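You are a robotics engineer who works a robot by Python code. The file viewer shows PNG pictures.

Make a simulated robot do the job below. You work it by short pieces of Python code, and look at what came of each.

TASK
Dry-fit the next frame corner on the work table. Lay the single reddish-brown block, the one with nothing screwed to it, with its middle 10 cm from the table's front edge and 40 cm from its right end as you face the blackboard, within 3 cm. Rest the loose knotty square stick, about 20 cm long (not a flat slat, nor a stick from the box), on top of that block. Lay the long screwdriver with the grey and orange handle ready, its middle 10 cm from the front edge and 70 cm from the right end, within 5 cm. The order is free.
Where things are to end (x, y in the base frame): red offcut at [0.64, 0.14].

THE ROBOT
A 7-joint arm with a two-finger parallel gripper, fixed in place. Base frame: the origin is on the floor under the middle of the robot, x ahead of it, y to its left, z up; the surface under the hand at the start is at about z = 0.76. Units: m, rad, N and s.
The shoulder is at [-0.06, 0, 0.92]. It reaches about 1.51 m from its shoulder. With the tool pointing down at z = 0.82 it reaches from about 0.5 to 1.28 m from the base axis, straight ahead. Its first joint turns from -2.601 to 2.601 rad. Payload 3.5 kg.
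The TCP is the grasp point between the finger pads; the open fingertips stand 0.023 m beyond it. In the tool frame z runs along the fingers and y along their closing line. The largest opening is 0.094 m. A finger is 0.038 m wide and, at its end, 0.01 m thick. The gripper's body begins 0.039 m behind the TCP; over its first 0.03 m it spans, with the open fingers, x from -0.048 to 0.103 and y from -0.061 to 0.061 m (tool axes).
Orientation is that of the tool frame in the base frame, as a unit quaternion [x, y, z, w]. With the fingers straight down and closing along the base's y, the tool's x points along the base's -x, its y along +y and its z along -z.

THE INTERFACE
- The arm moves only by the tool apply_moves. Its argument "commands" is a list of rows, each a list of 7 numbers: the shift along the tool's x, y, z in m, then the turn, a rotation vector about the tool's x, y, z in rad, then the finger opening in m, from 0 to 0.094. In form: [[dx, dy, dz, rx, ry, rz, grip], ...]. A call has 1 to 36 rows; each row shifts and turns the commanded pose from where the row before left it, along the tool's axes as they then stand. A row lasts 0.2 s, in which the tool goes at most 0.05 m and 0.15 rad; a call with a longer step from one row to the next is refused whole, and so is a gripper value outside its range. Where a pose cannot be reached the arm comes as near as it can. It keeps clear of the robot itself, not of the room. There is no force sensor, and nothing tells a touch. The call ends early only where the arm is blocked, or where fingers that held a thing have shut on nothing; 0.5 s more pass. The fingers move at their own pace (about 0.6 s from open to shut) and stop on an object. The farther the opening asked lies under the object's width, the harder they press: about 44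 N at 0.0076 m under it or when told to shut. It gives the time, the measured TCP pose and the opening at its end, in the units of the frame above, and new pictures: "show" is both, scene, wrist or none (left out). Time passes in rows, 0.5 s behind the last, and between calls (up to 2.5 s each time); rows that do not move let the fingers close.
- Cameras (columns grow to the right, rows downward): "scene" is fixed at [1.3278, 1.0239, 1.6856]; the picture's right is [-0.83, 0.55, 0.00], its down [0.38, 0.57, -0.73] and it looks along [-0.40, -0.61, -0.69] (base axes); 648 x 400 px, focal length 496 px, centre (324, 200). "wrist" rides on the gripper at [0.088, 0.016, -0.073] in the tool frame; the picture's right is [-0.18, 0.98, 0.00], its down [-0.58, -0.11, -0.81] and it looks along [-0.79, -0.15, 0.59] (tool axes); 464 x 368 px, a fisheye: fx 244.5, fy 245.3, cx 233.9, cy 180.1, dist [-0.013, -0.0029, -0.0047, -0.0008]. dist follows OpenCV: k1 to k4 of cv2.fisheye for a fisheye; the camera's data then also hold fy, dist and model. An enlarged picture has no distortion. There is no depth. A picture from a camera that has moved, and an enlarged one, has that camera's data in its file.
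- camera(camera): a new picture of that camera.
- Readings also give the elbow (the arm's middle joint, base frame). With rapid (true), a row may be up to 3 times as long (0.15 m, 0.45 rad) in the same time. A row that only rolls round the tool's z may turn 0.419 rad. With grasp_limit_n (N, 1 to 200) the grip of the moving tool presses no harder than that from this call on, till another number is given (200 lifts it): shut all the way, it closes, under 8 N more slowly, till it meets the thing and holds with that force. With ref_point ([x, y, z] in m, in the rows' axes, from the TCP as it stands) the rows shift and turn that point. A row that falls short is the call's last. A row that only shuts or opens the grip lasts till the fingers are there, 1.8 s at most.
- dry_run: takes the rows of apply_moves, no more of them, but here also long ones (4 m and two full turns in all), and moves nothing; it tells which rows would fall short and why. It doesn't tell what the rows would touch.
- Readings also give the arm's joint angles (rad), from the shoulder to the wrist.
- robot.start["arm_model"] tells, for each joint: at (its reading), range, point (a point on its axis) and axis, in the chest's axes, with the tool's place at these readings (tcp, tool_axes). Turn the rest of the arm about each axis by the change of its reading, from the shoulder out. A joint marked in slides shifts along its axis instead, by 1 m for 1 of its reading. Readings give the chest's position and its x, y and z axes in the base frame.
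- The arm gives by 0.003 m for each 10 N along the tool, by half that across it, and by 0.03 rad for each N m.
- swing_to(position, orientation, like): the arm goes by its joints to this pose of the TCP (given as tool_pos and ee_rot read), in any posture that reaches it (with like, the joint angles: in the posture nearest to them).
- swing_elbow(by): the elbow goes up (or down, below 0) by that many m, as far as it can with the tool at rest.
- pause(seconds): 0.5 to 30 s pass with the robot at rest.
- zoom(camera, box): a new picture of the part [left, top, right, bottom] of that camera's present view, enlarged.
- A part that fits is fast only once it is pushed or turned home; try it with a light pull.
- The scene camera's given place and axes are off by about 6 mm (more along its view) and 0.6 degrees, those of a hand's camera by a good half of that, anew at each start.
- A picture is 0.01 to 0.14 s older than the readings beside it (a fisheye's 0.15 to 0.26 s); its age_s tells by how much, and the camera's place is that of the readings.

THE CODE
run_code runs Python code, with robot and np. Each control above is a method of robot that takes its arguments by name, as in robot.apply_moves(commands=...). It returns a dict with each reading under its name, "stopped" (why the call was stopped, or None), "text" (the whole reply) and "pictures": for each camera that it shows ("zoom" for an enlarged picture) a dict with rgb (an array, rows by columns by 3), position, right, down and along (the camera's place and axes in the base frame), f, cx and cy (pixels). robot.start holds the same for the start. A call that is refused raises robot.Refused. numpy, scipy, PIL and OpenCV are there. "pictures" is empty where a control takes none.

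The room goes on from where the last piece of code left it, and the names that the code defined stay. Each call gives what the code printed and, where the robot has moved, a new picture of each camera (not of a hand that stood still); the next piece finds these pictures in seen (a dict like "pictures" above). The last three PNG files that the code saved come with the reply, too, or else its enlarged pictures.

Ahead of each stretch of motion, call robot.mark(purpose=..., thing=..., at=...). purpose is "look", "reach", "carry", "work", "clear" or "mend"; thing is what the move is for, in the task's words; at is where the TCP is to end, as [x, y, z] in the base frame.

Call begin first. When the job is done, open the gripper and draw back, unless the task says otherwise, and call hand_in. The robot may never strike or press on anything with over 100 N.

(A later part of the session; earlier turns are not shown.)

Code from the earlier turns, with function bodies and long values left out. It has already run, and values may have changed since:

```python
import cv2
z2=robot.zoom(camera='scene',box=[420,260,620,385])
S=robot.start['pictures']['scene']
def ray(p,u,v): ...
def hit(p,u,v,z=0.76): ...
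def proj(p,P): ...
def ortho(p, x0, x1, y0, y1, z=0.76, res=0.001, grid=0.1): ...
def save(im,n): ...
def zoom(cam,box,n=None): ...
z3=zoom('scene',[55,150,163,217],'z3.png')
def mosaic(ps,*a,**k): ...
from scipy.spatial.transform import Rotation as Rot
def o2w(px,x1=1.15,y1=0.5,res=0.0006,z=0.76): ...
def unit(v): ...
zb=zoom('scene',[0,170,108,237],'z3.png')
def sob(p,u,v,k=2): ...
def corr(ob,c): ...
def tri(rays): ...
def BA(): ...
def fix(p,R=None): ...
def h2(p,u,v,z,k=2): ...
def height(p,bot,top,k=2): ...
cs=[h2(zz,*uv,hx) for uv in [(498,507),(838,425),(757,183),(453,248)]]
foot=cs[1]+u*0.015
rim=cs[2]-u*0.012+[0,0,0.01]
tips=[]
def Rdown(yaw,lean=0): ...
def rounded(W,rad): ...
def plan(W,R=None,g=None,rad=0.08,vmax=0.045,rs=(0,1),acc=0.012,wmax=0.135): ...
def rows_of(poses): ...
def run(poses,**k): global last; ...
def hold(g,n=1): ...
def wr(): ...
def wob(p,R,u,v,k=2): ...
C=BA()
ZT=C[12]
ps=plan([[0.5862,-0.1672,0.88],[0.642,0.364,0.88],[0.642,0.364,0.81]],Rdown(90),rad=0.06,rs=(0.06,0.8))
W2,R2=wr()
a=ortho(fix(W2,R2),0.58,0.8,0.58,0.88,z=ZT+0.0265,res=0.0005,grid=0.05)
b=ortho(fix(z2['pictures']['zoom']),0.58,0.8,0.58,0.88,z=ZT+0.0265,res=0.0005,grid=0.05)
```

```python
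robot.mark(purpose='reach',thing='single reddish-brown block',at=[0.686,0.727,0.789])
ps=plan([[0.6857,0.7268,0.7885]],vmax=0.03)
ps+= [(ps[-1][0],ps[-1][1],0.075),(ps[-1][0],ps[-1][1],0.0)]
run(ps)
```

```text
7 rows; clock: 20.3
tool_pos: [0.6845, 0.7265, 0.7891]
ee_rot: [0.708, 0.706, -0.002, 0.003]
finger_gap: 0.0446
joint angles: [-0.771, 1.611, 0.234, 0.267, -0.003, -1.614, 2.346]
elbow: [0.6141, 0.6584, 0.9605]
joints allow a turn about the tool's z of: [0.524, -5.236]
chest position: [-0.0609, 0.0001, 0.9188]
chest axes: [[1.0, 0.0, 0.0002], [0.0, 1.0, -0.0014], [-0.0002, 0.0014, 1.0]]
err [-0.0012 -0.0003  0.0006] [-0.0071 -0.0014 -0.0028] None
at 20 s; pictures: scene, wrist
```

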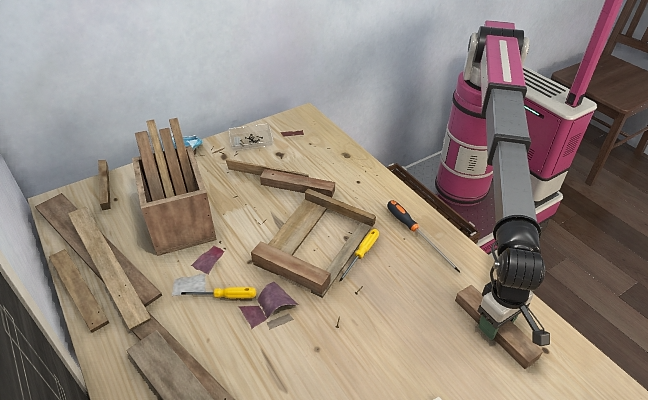

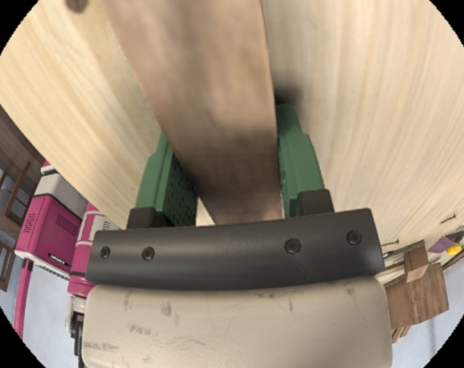

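```python
robot.mark(purpose='carry',thing='single reddish-brown block',at=[0.641,0.139,0.789])
ps=plan([[0.6857,0.7268,0.88],[0.641,0.139,0.88],[0.641,0.139,0.7888]],rad=0.055,acc=0.009)
run(ps)
zq=zoom('scene',[290,120,450,240],'z1.png')
```

```text
22 rows; clock: 25.0
tool_pos: [0.6397, 0.137, 0.7912]
ee_rot: [0.708, 0.707, -0.001, 0.002]
finger_gap: 0.0446
joint angles: [-0.194, 1.63, 0.073, 0.099, -0.003, -1.63, 1.768]
elbow: [0.5422, 0.1175, 0.9579]
joints allow a turn about the tool's z of: [1.222, -4.712]
chest position: [-0.0597, -0.0011, 0.9196]
chest axes: [[1.0, -0.0001, 0.0002], [0.0001, 1.0, -0.0004], [-0.0002, 0.0004, 1.0]]
err [-0.0013 -0.002   0.0024] [-0.0042 -0.0014 -0.0014] None
at 25 s; pictures: scene, wrist, z1.png
```

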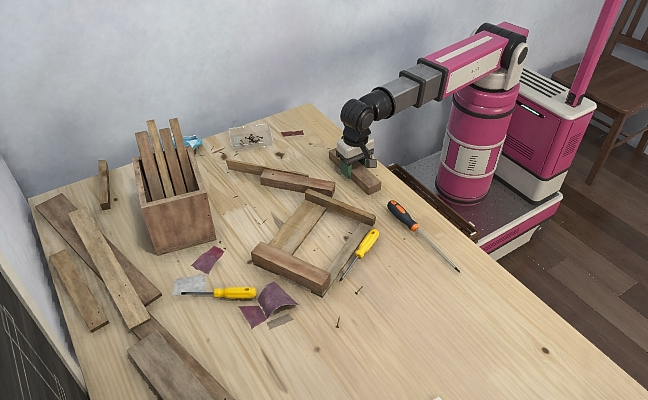

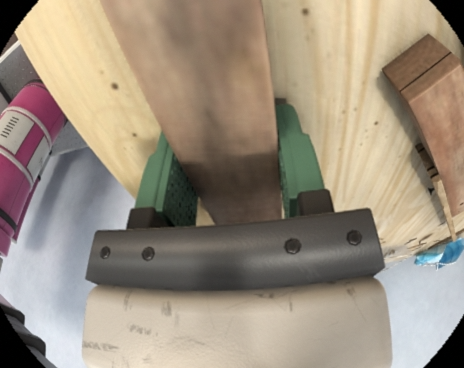

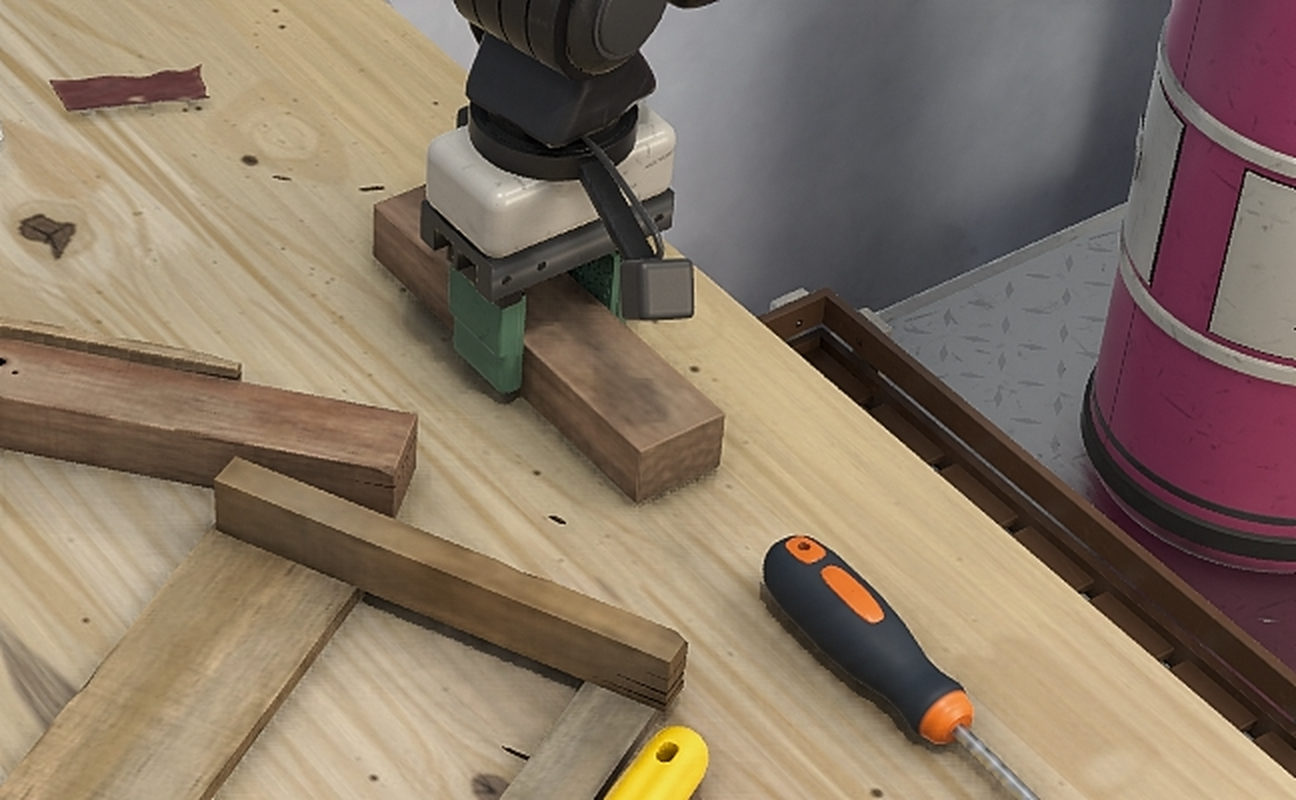

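```python
zz=fix(z3); hs=height(zz,(570,722),(539,645))[1][2]
sc=np.array([h2(zz,*uv,hs) for uv in [(539,645),(637,625),(611,118),(520,120)]]); print(sc,sc.mean(0))
dv=(sc[0]-sc[3])+(sc[1]-sc[2]); syaw=np.degrees(np.arctan2(dv[1],dv[0])); print(syaw)
im=cv2.resize(W2['rgb'],None,fx=8,fy=8,interpolation=cv2.INTER_CUBIC)
for q in proj(fix(W2,R2),np.array(tips+cs)): cv2.circle(im,tuple((q*8+3.5).astype(int)),3,(255,0,0),-1)
save(im[230*8:360*8,350*8:464*8],'w.png')
obs=[P+t*unit(foot-rim)+o for P in tips for t in np.linspace(0,0.12,13) for o in (np.zeros(3),np.array([-0.002,-0.008,-0.009]))]
for i in range(4):
    for P in np.linspace(cs[i],cs[(i+1)%4],15):
        obs+=[[P[0],P[1],z] for z in np.linspace(0.77,0.921,10)]
obs=np.array(obs); SH=np.array([-0.0607,0,0.92])
def boxd(L,lo,hi): return np.linalg.norm(np.maximum(np.maximum(np.array(lo)-L,L-np.array(hi)),0),axis=1).min()
def clear(p,R,stick=False):
    L=R.inv().apply(obs-p); w=p+R.apply([0,0,-0.172]); r=np.linalg.norm(w-SH); a=(w-SH)/r; b=unit(np.cross([0,0,1],a)); c=np.cross(a,b)
    M=(obs-w)@np.stack([a,b,c],1)
    ds=[boxd(L,[-.019,-.06,-.04],[.019,.06,.023]),boxd(L,[-.05,-.061,-.12],[.105,.061,-.039]),boxd(M,[-.11,-.05,-.05],[.045,.05,.05]),boxd(M,[-1,-.04,-.04],[-.1,.04,.04])]
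    if stick: ds.append(boxd(L,[-.11,-.012,-.02],[.12,.012,.045]))
    return np.array(ds+[r])
Rg=Rdown(syaw,6); print('wrist offset',Rg.apply([0,0,-0.172]))
ps=plan([[0.641,0.139,0.89],[0.95,-0.08,1.075],[1.205,-0.205,1.055],[1.255,-0.203,0.85]],Rg,None,rad=[0.07,0.15,0.1],rs=(0.15,0.8))
ps=[(p,R,0.075) for p,R,g in ps]
for p,R,g in ps[8:]: print(p,clear(p,R))
print(clear(np.array([1.262,-0.203,0.789]),Rg))
print(len(ps),robot.dry_run(commands=rows_of(ps+[(np.array([1.263,-0.203,0.789]),Rg,0.075)]))['text'])
```

```text
[[ 1.2972 -0.1037  0.7842]
 [ 1.2771 -0.0985  0.7842]
 [ 1.2319 -0.2866  0.7842]
 [ 1.2509 -0.2979  0.7842]] [ 1.2642 -0.1967  0.7842]
76.53406824481002
wrist offset [-0.0042 -0.0175  0.1711]
[0.8053 0.0226 0.9884] [0.1884 0.1986 0.241  0.3543 0.8982]
[ 0.8372 -0.0001  1.0075] [0.1619 0.1708 0.2274 0.3292 0.9337]
[ 0.8698 -0.0226  1.0254] [0.1287 0.1489 0.2204 0.3068 0.9702]
[ 0.9039 -0.0451  1.0404] [0.0964 0.1317 0.2163 0.2852 1.0079]
[ 0.9395 -0.0672  1.0522] [0.0706 0.1211 0.2146 0.2636 1.0465]
[ 0.9763 -0.0889  1.0605] [0.0585 0.1197 0.2112 0.2425 1.0856]
[ 1.0142 -0.1099  1.0652] [0.0636 0.1222 0.2043 0.223  1.1249]
[ 1.0527 -0.1301  1.0662] [0.0619 0.1211 0.1949 0.2072 1.164 ]
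[ 1.0916 -0.1494  1.0639] [0.0654 0.12   0.1843 0.196  1.2029]
[ 1.1306 -0.1684  1.06  ] [0.0689 0.1175 0.1791 0.1866 1.2416]
[ 1.1682 -0.1855  1.047 ] [0.0658 0.1058 0.165  0.1718 1.2769]
[ 1.1998 -0.1978  1.0202] [0.0656 0.088  0.1424 0.1489 1.3032]
[ 1.2209 -0.2034  0.9828] [0.0742 0.0664 0.1128 0.1206 1.3173]
[ 1.2328 -0.2039  0.941 ] [0.0805 0.0417 0.083  0.0902 1.3222]
[ 1.2423 -0.2035  0.9021] [0.0871 0.0459 0.0624 0.0657 1.3264]
[ 1.2492 -0.2032  0.8738] [0.0989 0.0399 0.056  0.0535 1.3301]
[ 1.2534 -0.2031  0.8565] [0.1088 0.0425 0.0567 0.0511 1.3327]
[ 1.255 -0.203  0.85 ] [0.1092 0.0437 0.0571 0.0508 1.3338]
[0.1099 0.0487 0.0579 0.0498 1.3374]
26 every row is in reach
at 25 s; pictures: scene, wrist, w.png
```

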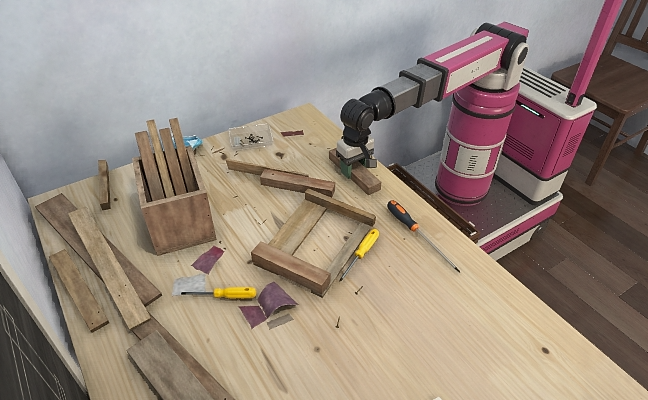

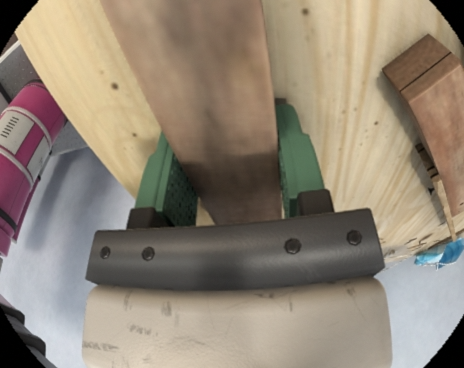

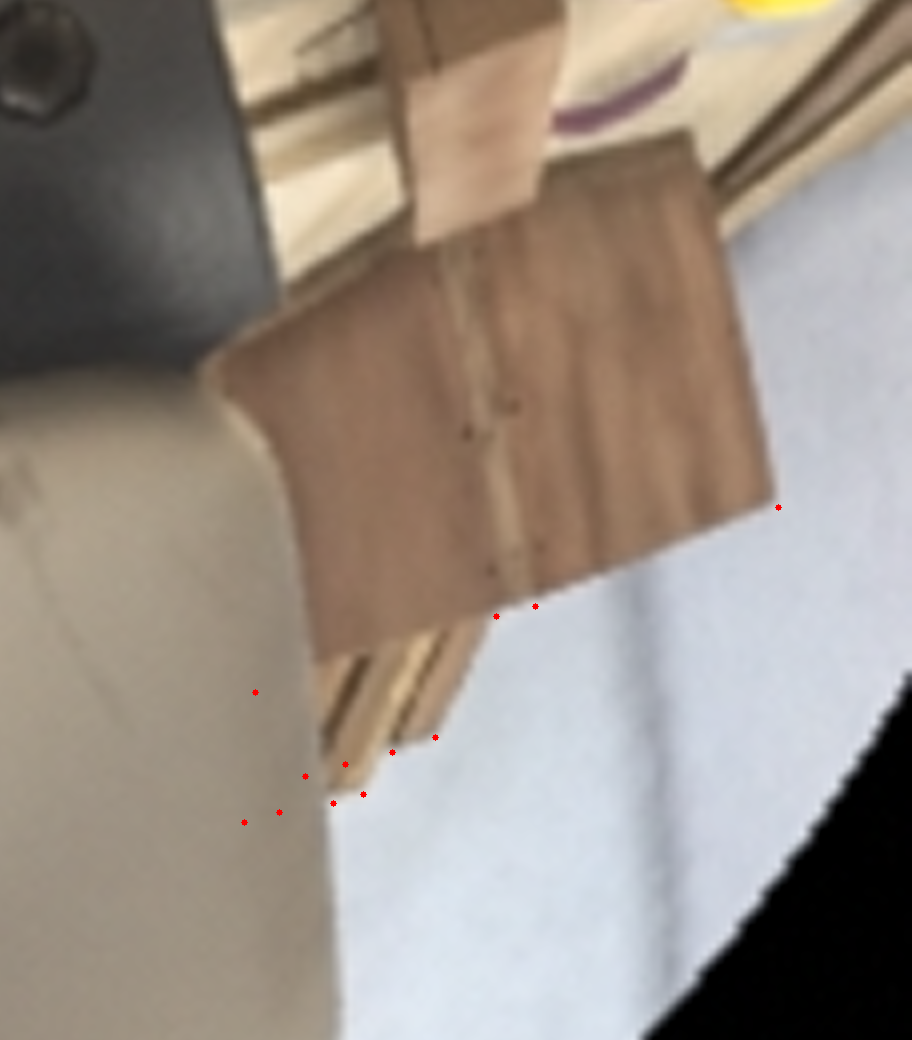

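```python
o1,d1=ray(fix(W2,R2),350+660/8,230+800/8); o2,d2=ray(fix(zb),220/2,185/2)
t=np.linalg.solve(np.array([d1[:2],-d2[:2]]).T,(o2-o1)[:2]); wall=(o1+t[0]*d1)[:2]; print('wall corner',wall)
assert wall[1]<-0.31
robot.mark(purpose='clear',thing='single reddish-brown block',at=[0.641,0.139,0.789])
run(hold(0.075))
robot.mark(purpose='reach',thing='loose knotty square stick',at=[1.263,-0.203,0.788])
ps=[(p,R,0.075 if i<8 else 0.06) for i,(p,R,g) in enumerate(ps)]
run(ps)
W3,R3=wr()
wz=zoom('wrist',[150,20,350,220])
zq=zoom('scene',[40,70,260,230],'z1.png')
a=ortho(fix(W3,R3),1.16,1.38,-0.35,-0.05,z=hs,res=0.0005,grid=0.05); b=ortho(fix(z3),1.16,1.38,-0.35,-0.05,z=hs,res=0.0005,grid=0.05)
save(np.hstack([a,b]),'o.png')
```

```text
wall corner [ 1.4729 -0.3661]
1 rows; clock: 26.4
tool_pos: [0.64, 0.1375, 0.7907]
ee_rot: [0.708, 0.707, -0.001, 0.003]
finger_gap: 0.0755
joint angles: [-0.195, 1.63, 0.075, 0.101, -0.003, -1.628, 1.768]
elbow: [0.5419, 0.1185, 0.9554]
joints allow a turn about the tool's z of: [1.222, -4.712]
chest position: [-0.0598, -0.0011, 0.9196]
chest axes: [[1.0, 0.0, 0.0003], [0.0, 1.0, -0.0004], [-0.0003, 0.0004, 1.0]]
err [-0.001  -0.0015  0.0019] [-0.0057 -0.0028 -0.0014] None
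26 rows; clock: 32.6
tool_pos: [1.2534, -0.2031, 0.8506]
ee_rot: [0.784, 0.618, 0.044, -0.032]
finger_gap: 0.0593
joint angles: [0.168, 1.648, 0.386, 0.407, 0.106, -1.637, 1.646]
elbow: [1.1527, -0.2043, 1.0164]
joints allow a turn about the tool's z of: [1.222, -4.538]
chest position: [-0.0594, -0.0016, 0.9196]
chest axes: [[1.0, 0.0, -0.0001], [0.0, 1.0, 0.0001], [0.0001, -0.0001, 1.0]]
err [-0.0016 -0.0001  0.0006] [ 0.003  -0.005  -0.0009] None
at 33 s; pictures: scene, wrist, z1.png, o.png
```

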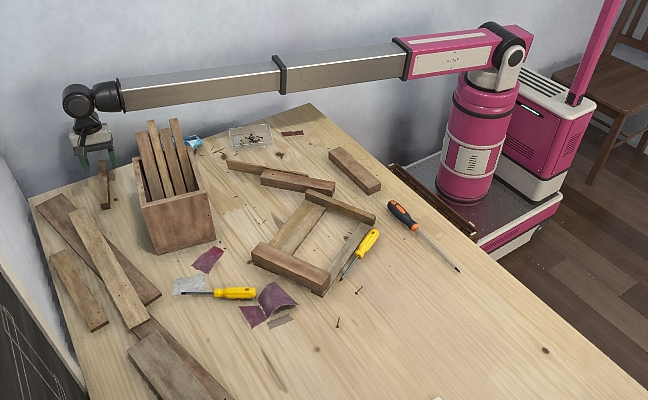

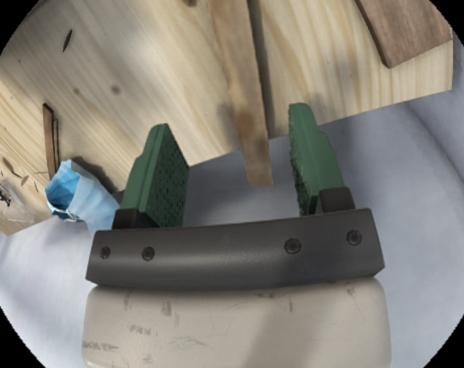

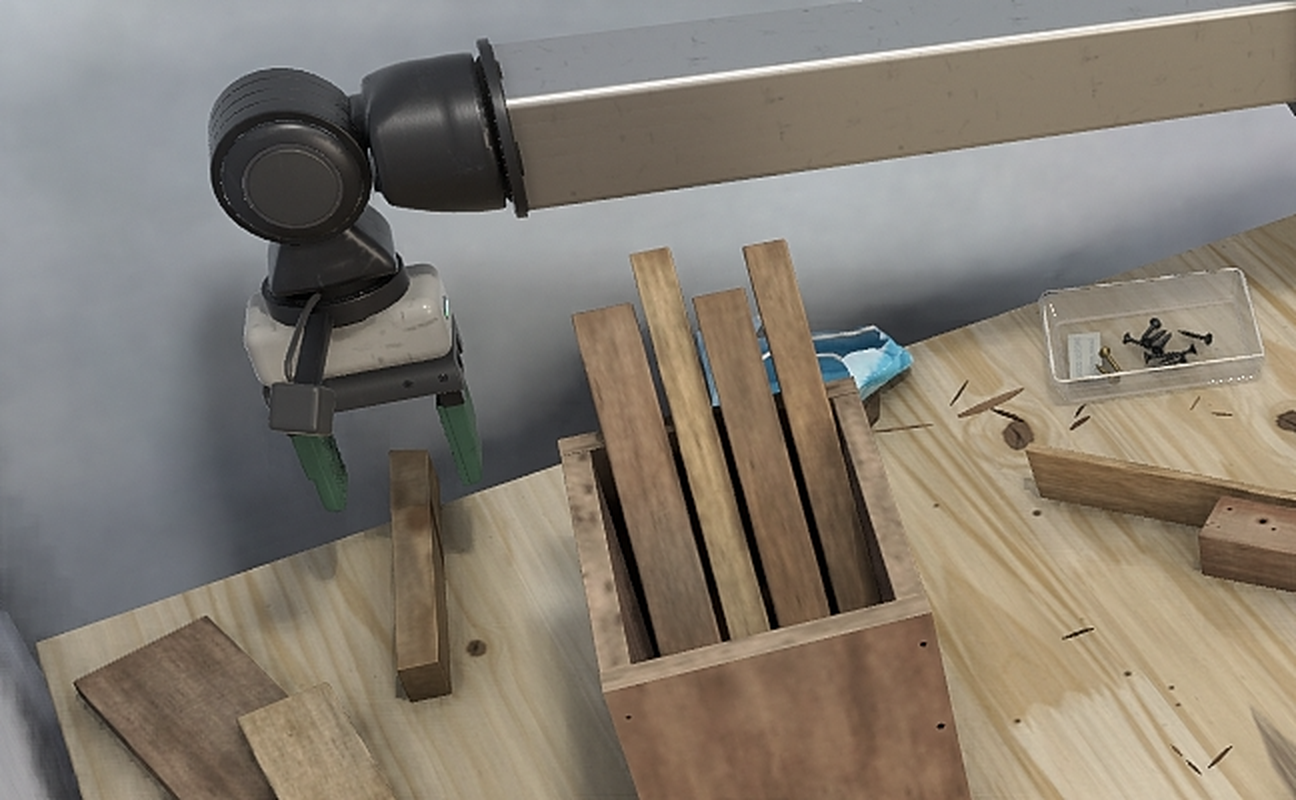

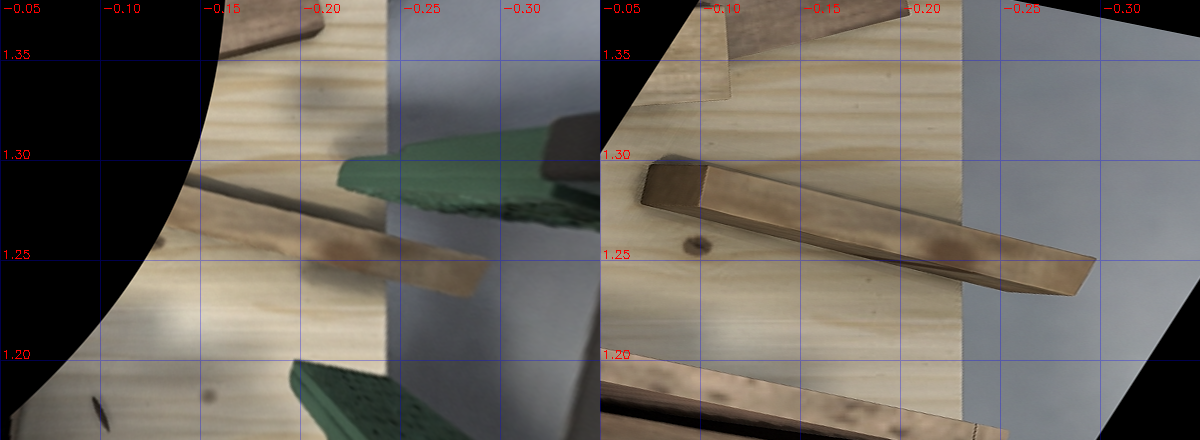

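```python
robot.mark(purpose='reach',thing='loose knotty square stick',at=[1.264,-0.2,0.788])
ps=plan([[1.264,-0.2,0.788]],vmax=0.025,acc=0.01)
ps+= [(ps[-1][0],ps[-1][1],0.06),(ps[-1][0],ps[-1][1],0.0)]
print(clear(ps[-1][0],Rg))
run(ps)
gp=np.array(last['tool_pos']); gR=Rot.from_quat(last['ee_rot'])
zq=zoom('scene',[40,90,240,230],'z1.png')
zk=zoom('scene',[300,135,408,202],'z2.png')
```

```text
[0.1074 0.0484 0.0551 0.0469 1.3389]
7 rows; clock: 34.8
tool_pos: [1.2636, -0.2017, 0.7893]
ee_rot: [0.784, 0.618, 0.044, -0.032]
finger_gap: 0.0211
joint angles: [0.164, 1.602, 0.389, 0.408, 0.106, -1.59, 1.644]
elbow: [1.162, -0.1995, 0.956]
joints allow a turn about the tool's z of: [1.222, -4.538]
chest position: [-0.0594, -0.0016, 0.9196]
chest axes: [[1.0, 0.0, -0.0001], [0.0, 1.0, 0.0002], [0.0001, -0.0002, 1.0]]
err [-0.0004 -0.0017  0.0013] [ 0.003  -0.005  -0.0009] None
at 35 s; pictures: scene, wrist, z1.png, z2.png
```

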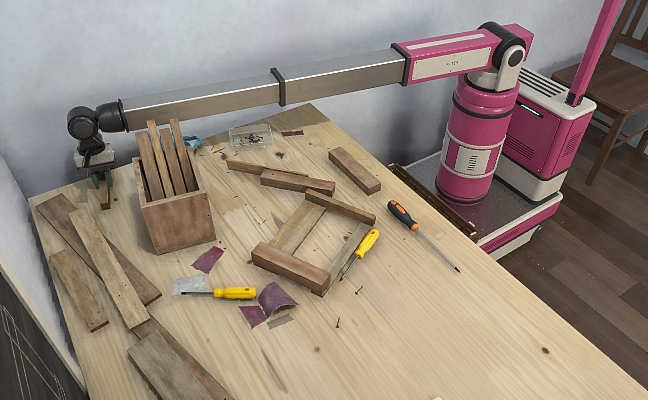

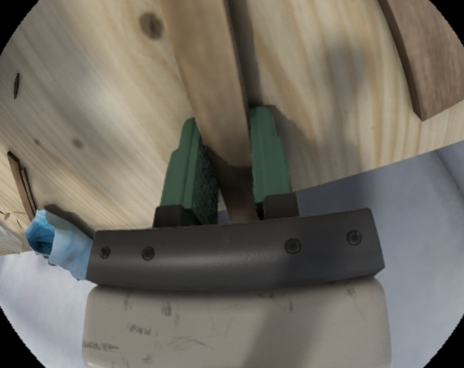

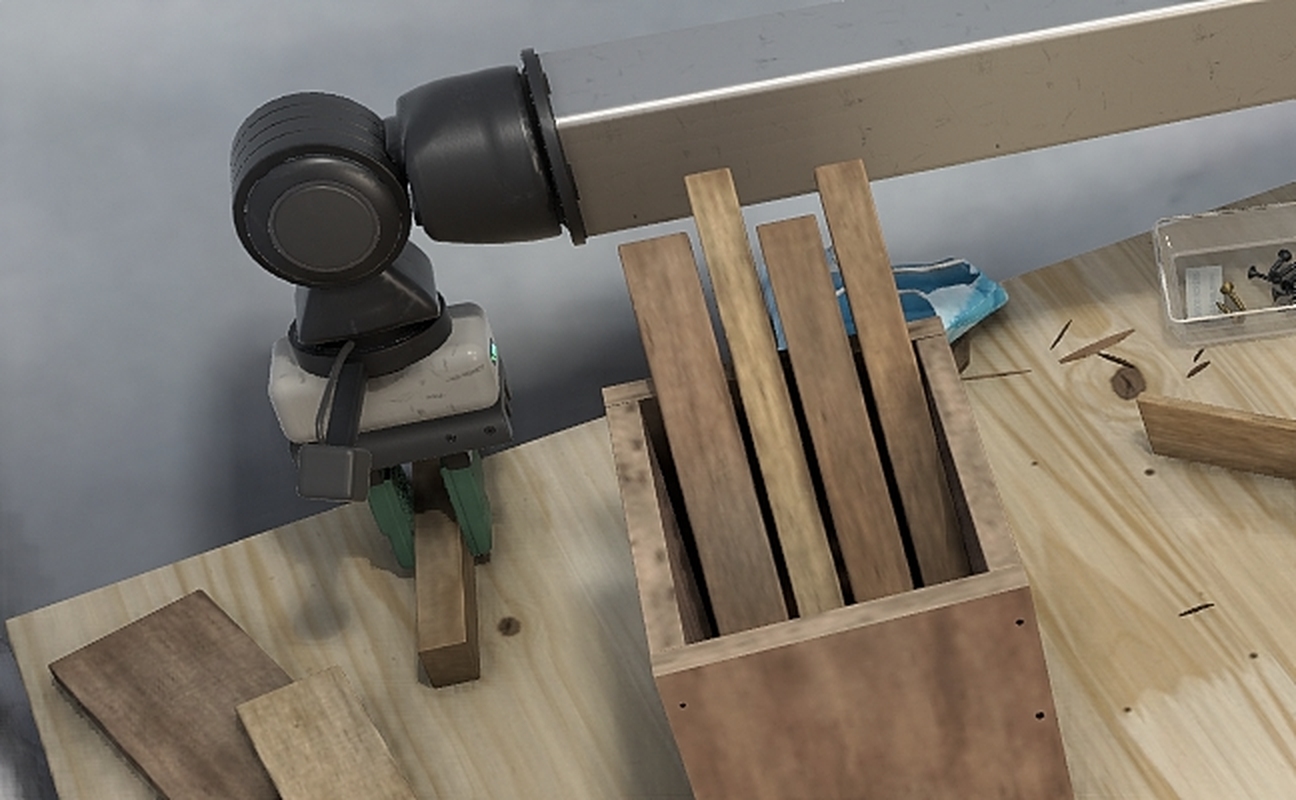

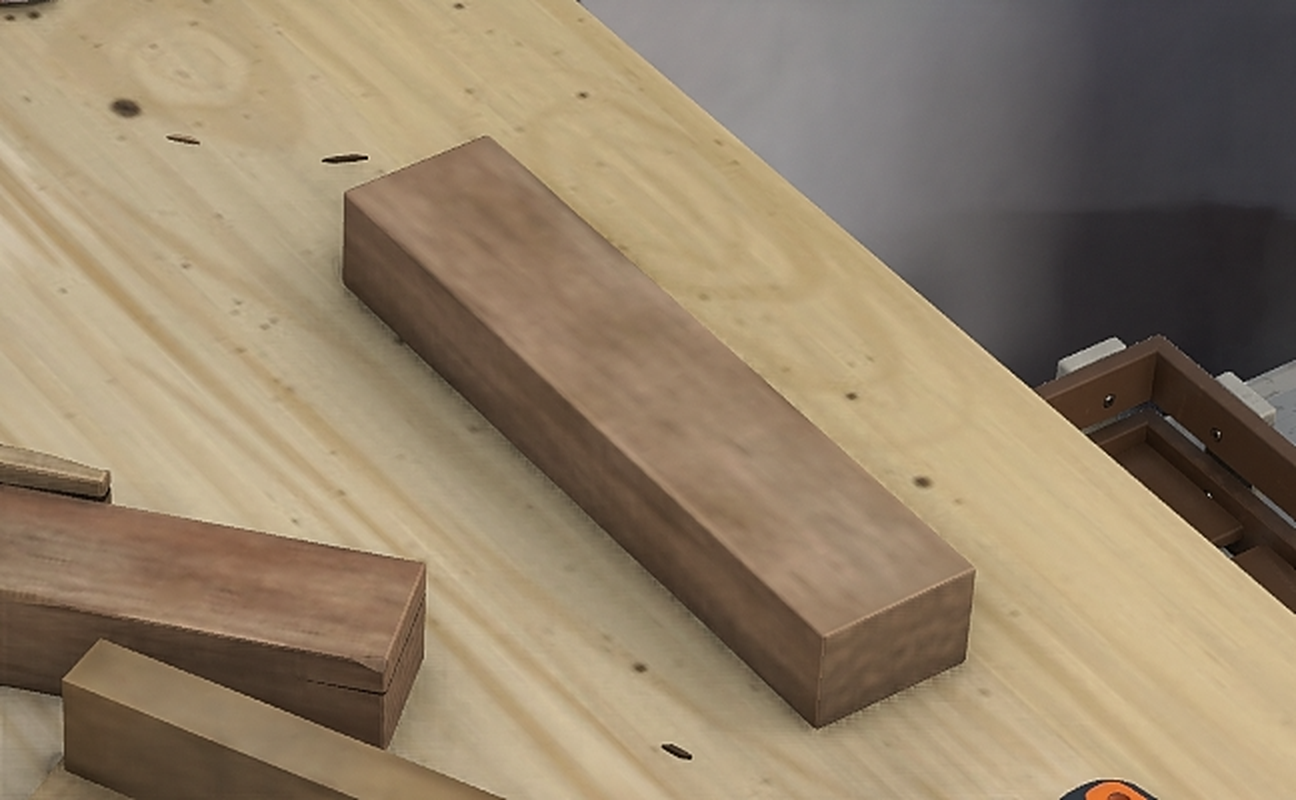

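```python
zz=fix(zk); print(height(zz,(816,728),(822,637)),height(zz,(343,283),(345,192)),height(zz,(966,660),(975,567)))
hb=height(zz,(816,728),(822,637))[1][2]
bc=np.array([h2(zz,*uv,hb) for uv in [(822,637),(975,567),(487,135),(345,192)]]); bm=bc.mean(0); print(bc,bm)
dv=(bc[0]-bc[3])+(bc[1]-bc[2]); byaw=np.degrees(np.arctan2(dv[1],dv[0])); print(byaw)
px,py=bm[0]+0.0005,bm[1]-0.004
Rp=Rdown(byaw,6)
ps=plan([[1.259,-0.203,0.85],[1.22,-0.225,1.085],[0.95,-0.08,1.10],[px,py,0.92],[px,py,0.84]],Rp,rad=[0.03,0.08,0.14,0.06],rs=(0.35,0.85))
cl=np.array([clear(p,R,True) for p,R,g in ps]); print(len(ps),cl.min(0),cl[:,-1].max())
d=robot.dry_run(commands=rows_of(ps))['text']; print(d)
if cl[:,:5].min()>0.035 and d.startswith('every'):
    robot.mark(purpose='carry',thing='loose knotty square stick',at=[float(px),float(py),0.815])
    run(ps)
    W4,R4=wr()
    zq=zoom('scene',[295,120,425,205],'z1.png')
    save(ortho(fix(W4,R4),0.54,0.76,0.0,0.3,z=hb,res=0.0004,grid=0.02),'o.png')
```

```text
(array([0.6625, 0.237 , 0.7605]), array([0.6628, 0.2368, 0.7887])) (array([0.6628, 0.0374, 0.7605]), array([0.6626, 0.0376, 0.7893])) (array([0.6184, 0.2371, 0.7605]), array([0.6186, 0.2369, 0.7894]))
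[[0.6628 0.2368 0.7887]
 [0.6181 0.2363 0.7887]
 [0.6188 0.0365 0.7887]
 [0.6622 0.0369 0.7887]] [0.6405 0.1366 0.7887]
90.01402525768022
28 [0.0861 0.046  0.0555 0.0473 0.0653 0.7168] 1.3386045976945533
every row is in reach
28 rows; clock: 41.3
tool_pos: [0.6411, 0.1318, 0.8404]
ee_rot: [0.708, 0.704, 0.035, -0.037]
finger_gap: 0.0211
joint angles: [-0.162, 1.7, 0.082, 0.096, 0.103, -1.686, 1.751]
elbow: [0.5445, 0.0983, 0.9987]
joints allow a turn about the tool's z of: [1.222, -4.712]
chest position: [-0.0597, -0.0011, 0.9196]
chest axes: [[1.0, 0.0, 0.0003], [0.0, 1.0, -0.0004], [-0.0003, 0.0004, 1.0]]
err [ 0.0001 -0.0008  0.0004] [-0.0028  0.0031 -0.0057] None
at 41 s; pictures: scene, wrist, z1.png, o.png
```

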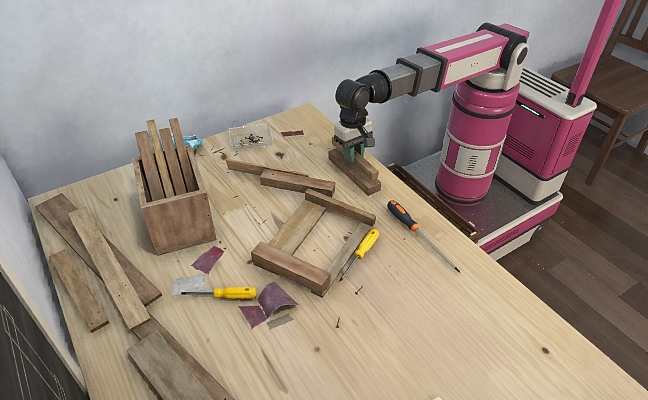

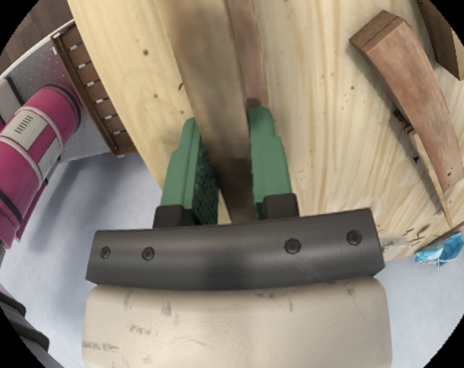

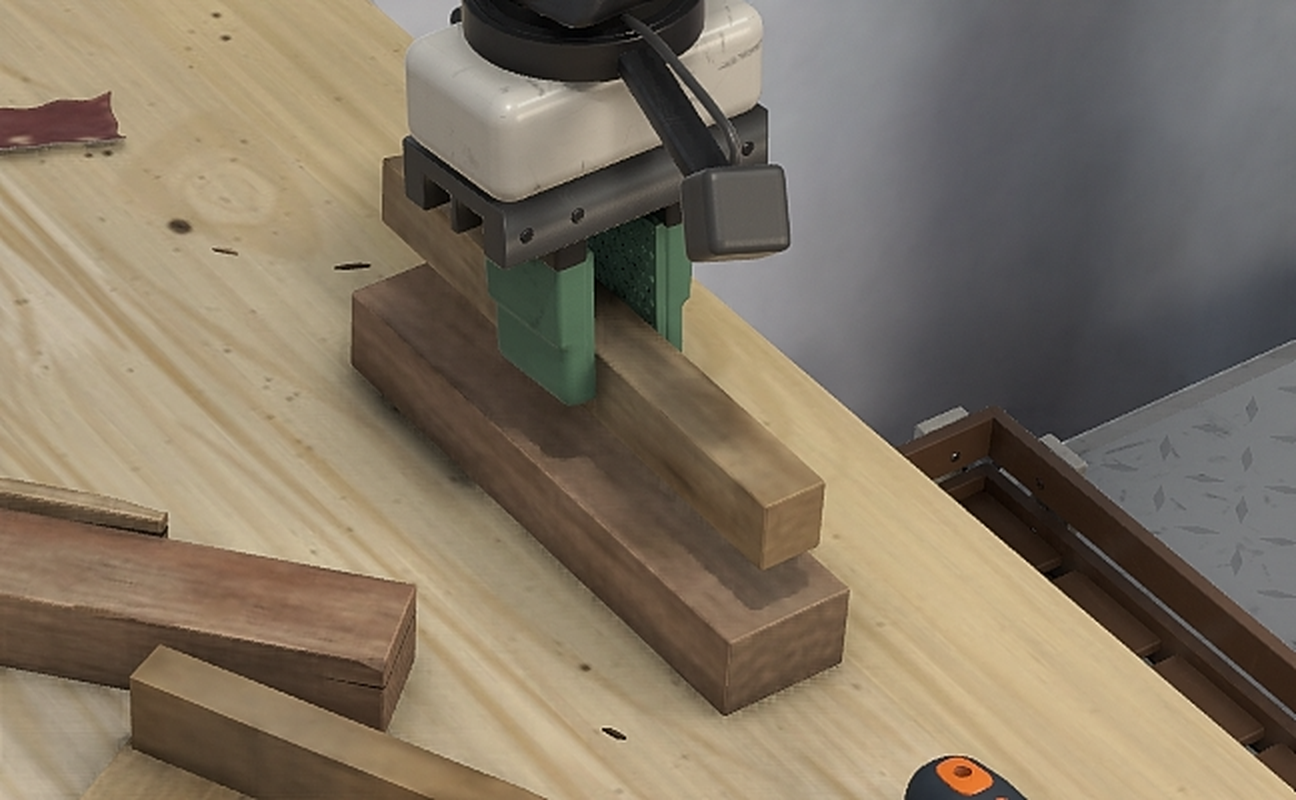

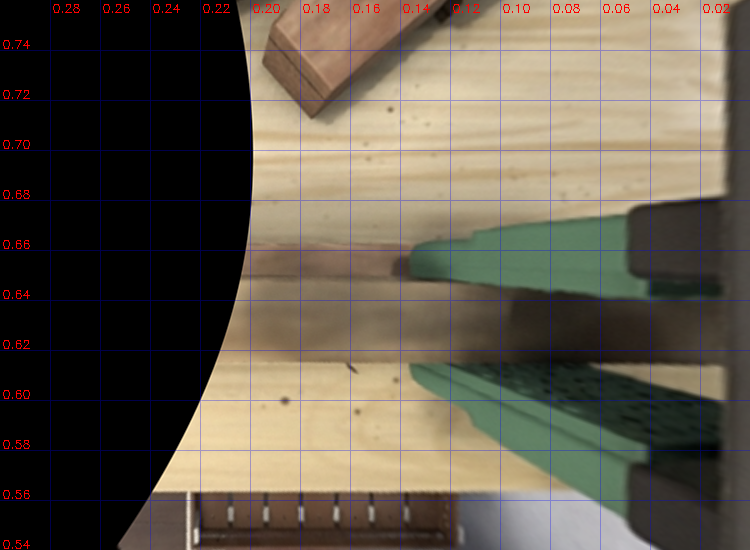

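```python
robot.mark(purpose='carry',thing='loose knotty square stick',at=[float(px),float(py),0.816])
run(plan([[px-0.0003,py,0.8157]],vmax=0.015,acc=0.006))
zq=zoom('scene',[300,135,408,202],'z1.png')
```

```text
4 rows; clock: 42.4
tool_pos: [0.6412, 0.1323, 0.8201]
ee_rot: [0.708, 0.705, 0.036, -0.037]
finger_gap: 0.0211
joint angles: [-0.162, 1.67, 0.08, 0.094, 0.103, -1.655, 1.749]
elbow: [0.5423, 0.0998, 0.9816]
joints allow a turn about the tool's z of: [1.222, -4.712]
chest position: [-0.0599, -0.0012, 0.9196]
chest axes: [[1.0, 0.0, 0.0004], [0.0, 1.0, -0.0003], [-0.0004, 0.0003, 1.0]]
err [ 0.0005 -0.0003  0.0044] [-0.0015  0.0016 -0.0044] None
at 42 s; pictures: scene, wrist, z1.png
```

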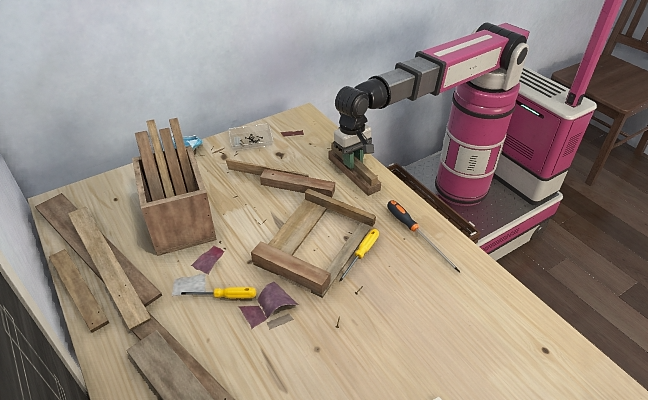

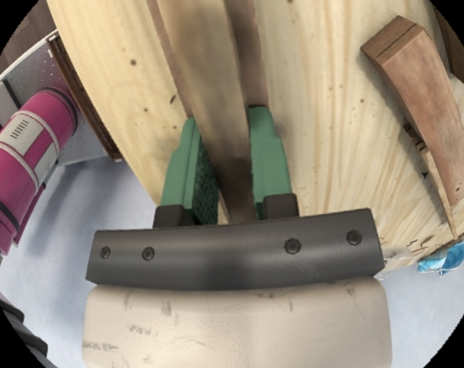

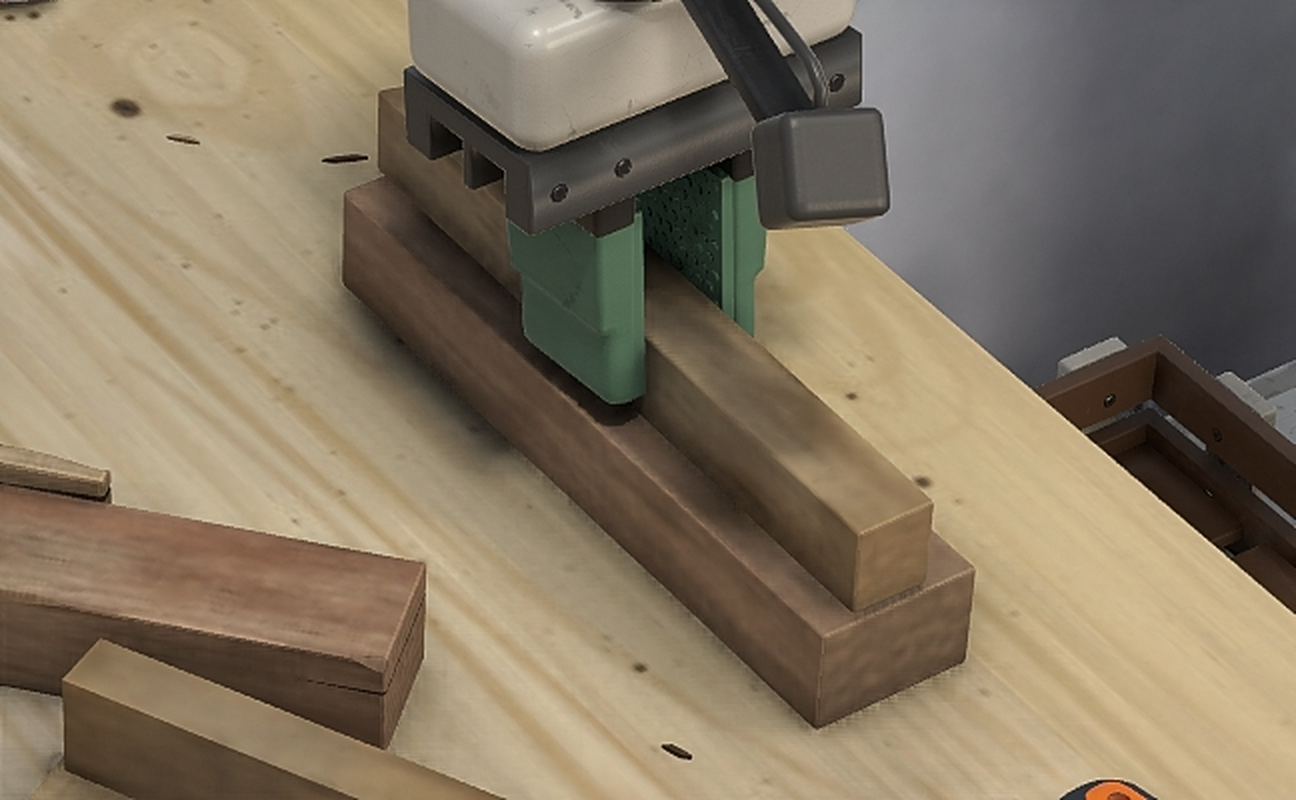

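```python
robot.mark(purpose='clear',thing='loose knotty square stick',at=[float(px),float(py),0.98])
ps=hold(0.08)+[(p,R,0.08) for p,R,g in plan([[px,py,0.98]])]
run(ps)
zk2=zoom('scene',[300,135,408,202],'z1.png')
zs2=zoom('scene',[355,190,495,280],'z2.png')
S2=robot.camera(camera='scene')['pictures']['scene']
save(np.vstack([ortho(fix(S),0.5,1.5,-0.42,0.9,z=ZT,res=0.0015),ortho(fix(S2),0.5,1.5,-0.42,0.9,z=ZT,res=0.0015)]),'o.png')
```

```text
9 rows; clock: 45.3
tool_pos: [0.6419, 0.1338, 0.9815]
ee_rot: [0.708, 0.705, 0.035, -0.035]
finger_gap: 0.0801
joint angles: [-0.162, 1.887, 0.098, 0.11, 0.106, -1.869, 1.768]
elbow: [0.5461, 0.0997, 1.1244]
joints allow a turn about the tool's z of: [1.222, -1.571]
chest position: [-0.0598, -0.0011, 0.9196]
chest axes: [[1.0, 0.0, 0.0003], [0.0, 1.0, -0.0004], [-0.0003, 0.0004, 1.0]]
err [0.0009 0.0012 0.0015] [-0.0057  0.0002 -0.0045] None
at 45 s; pictures: scene, wrist, z1.png, z2.png, o.png
```

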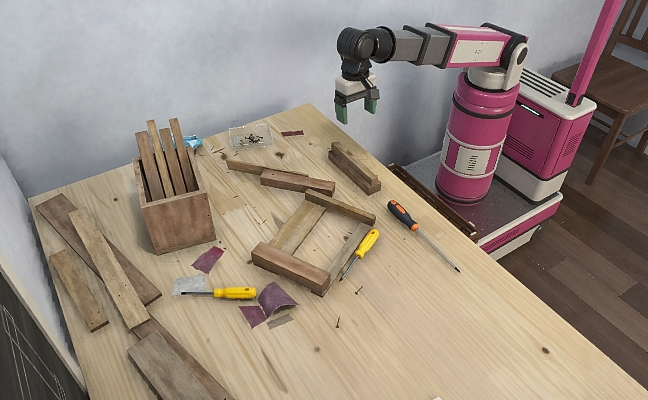

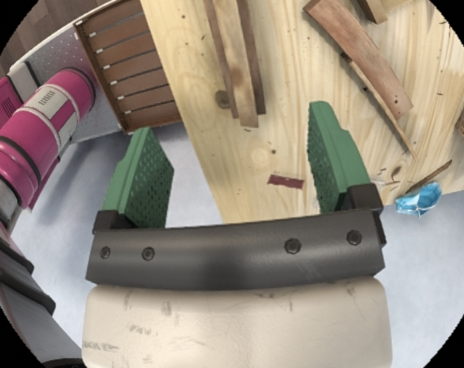

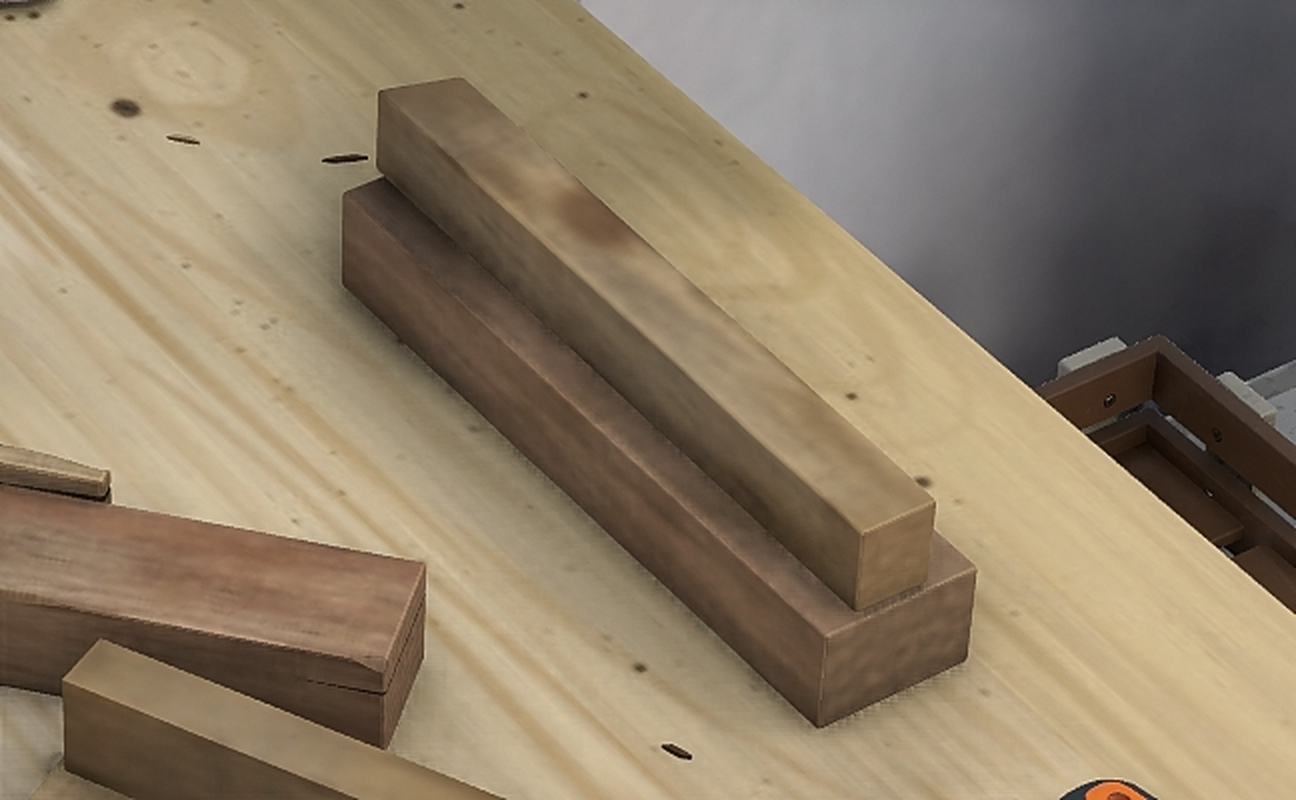

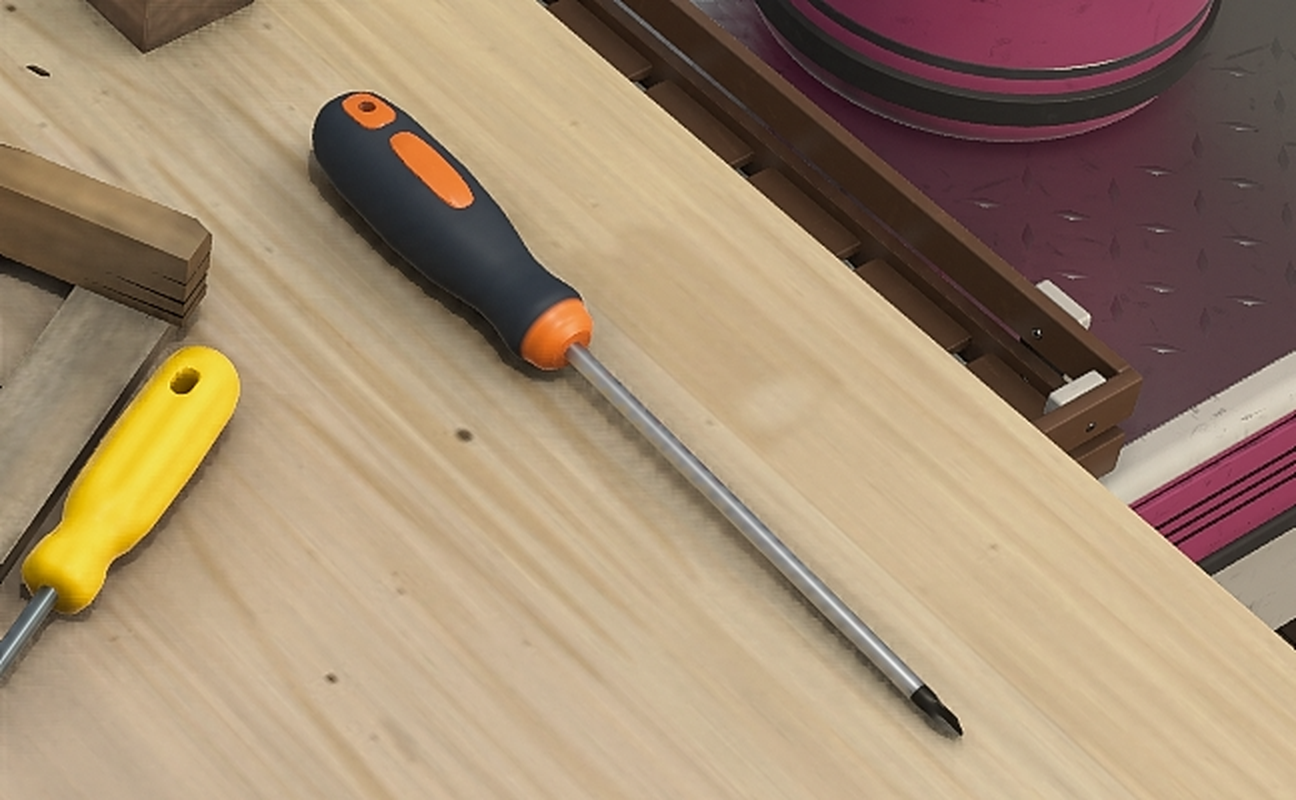

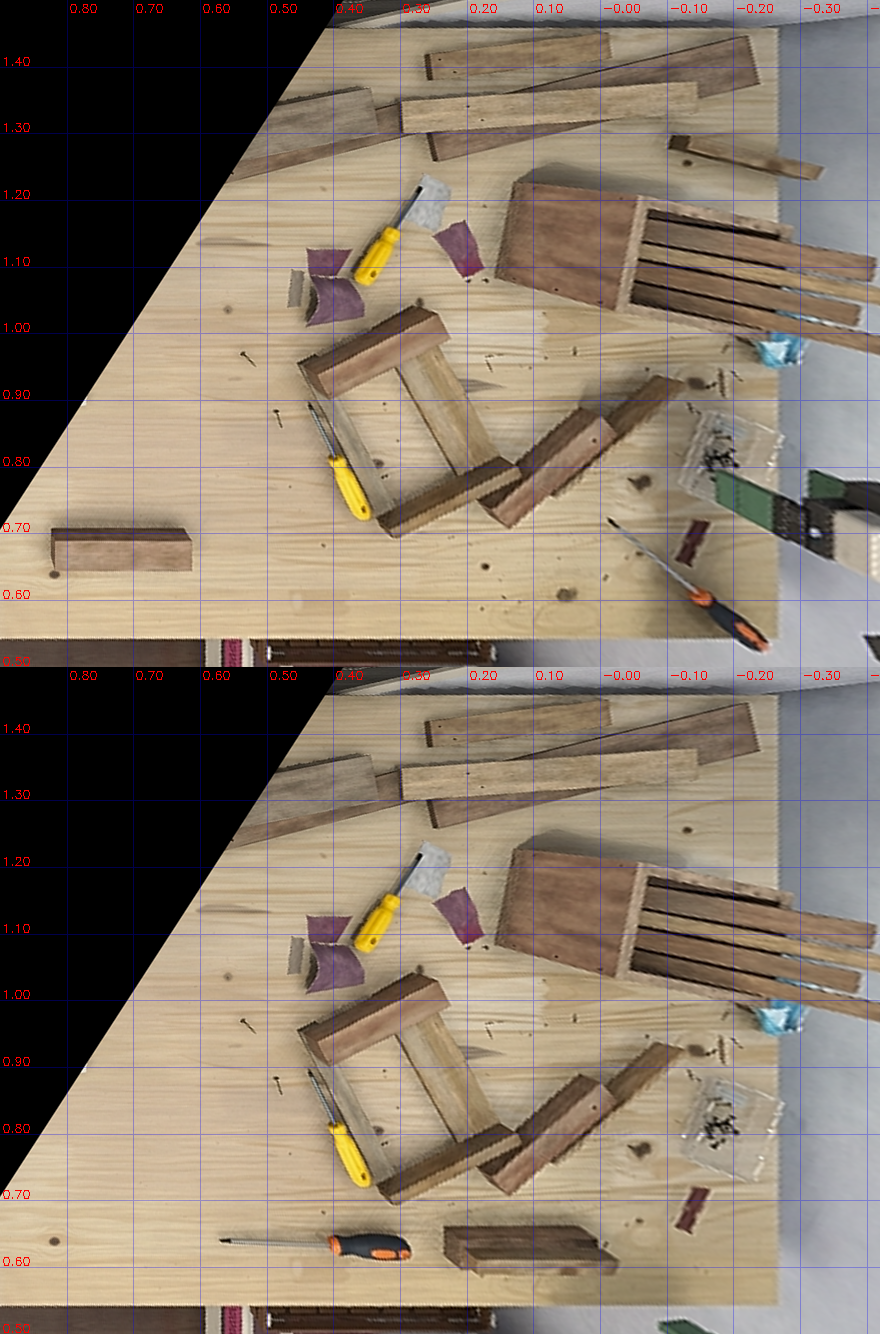

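```python
zz=fix(zs2); m=(h2(zz,961,733,ZT+0.002)+h2(zz,328,103,ZT+0.02))/2
print('screwdriver',m,m[0]-C[13],m[1]-C[14])
zz=fix(zk2); m=(h2(zz,977,567,hb)+h2(zz,343,193,hb))/2
print('block',m,m[0]-C[13],m[1]-C[14])
```

```text
screwdriver [0.6423 0.4384 0.7715] 0.09978955161442327 0.7017685231488211
block [0.6402 0.1368 0.7887] 0.09771848122185312 0.40016401352983016
at 45 s; pictures: none, as the robot has not moved
```

Request:
hand_in()

```text
Handed in.
```

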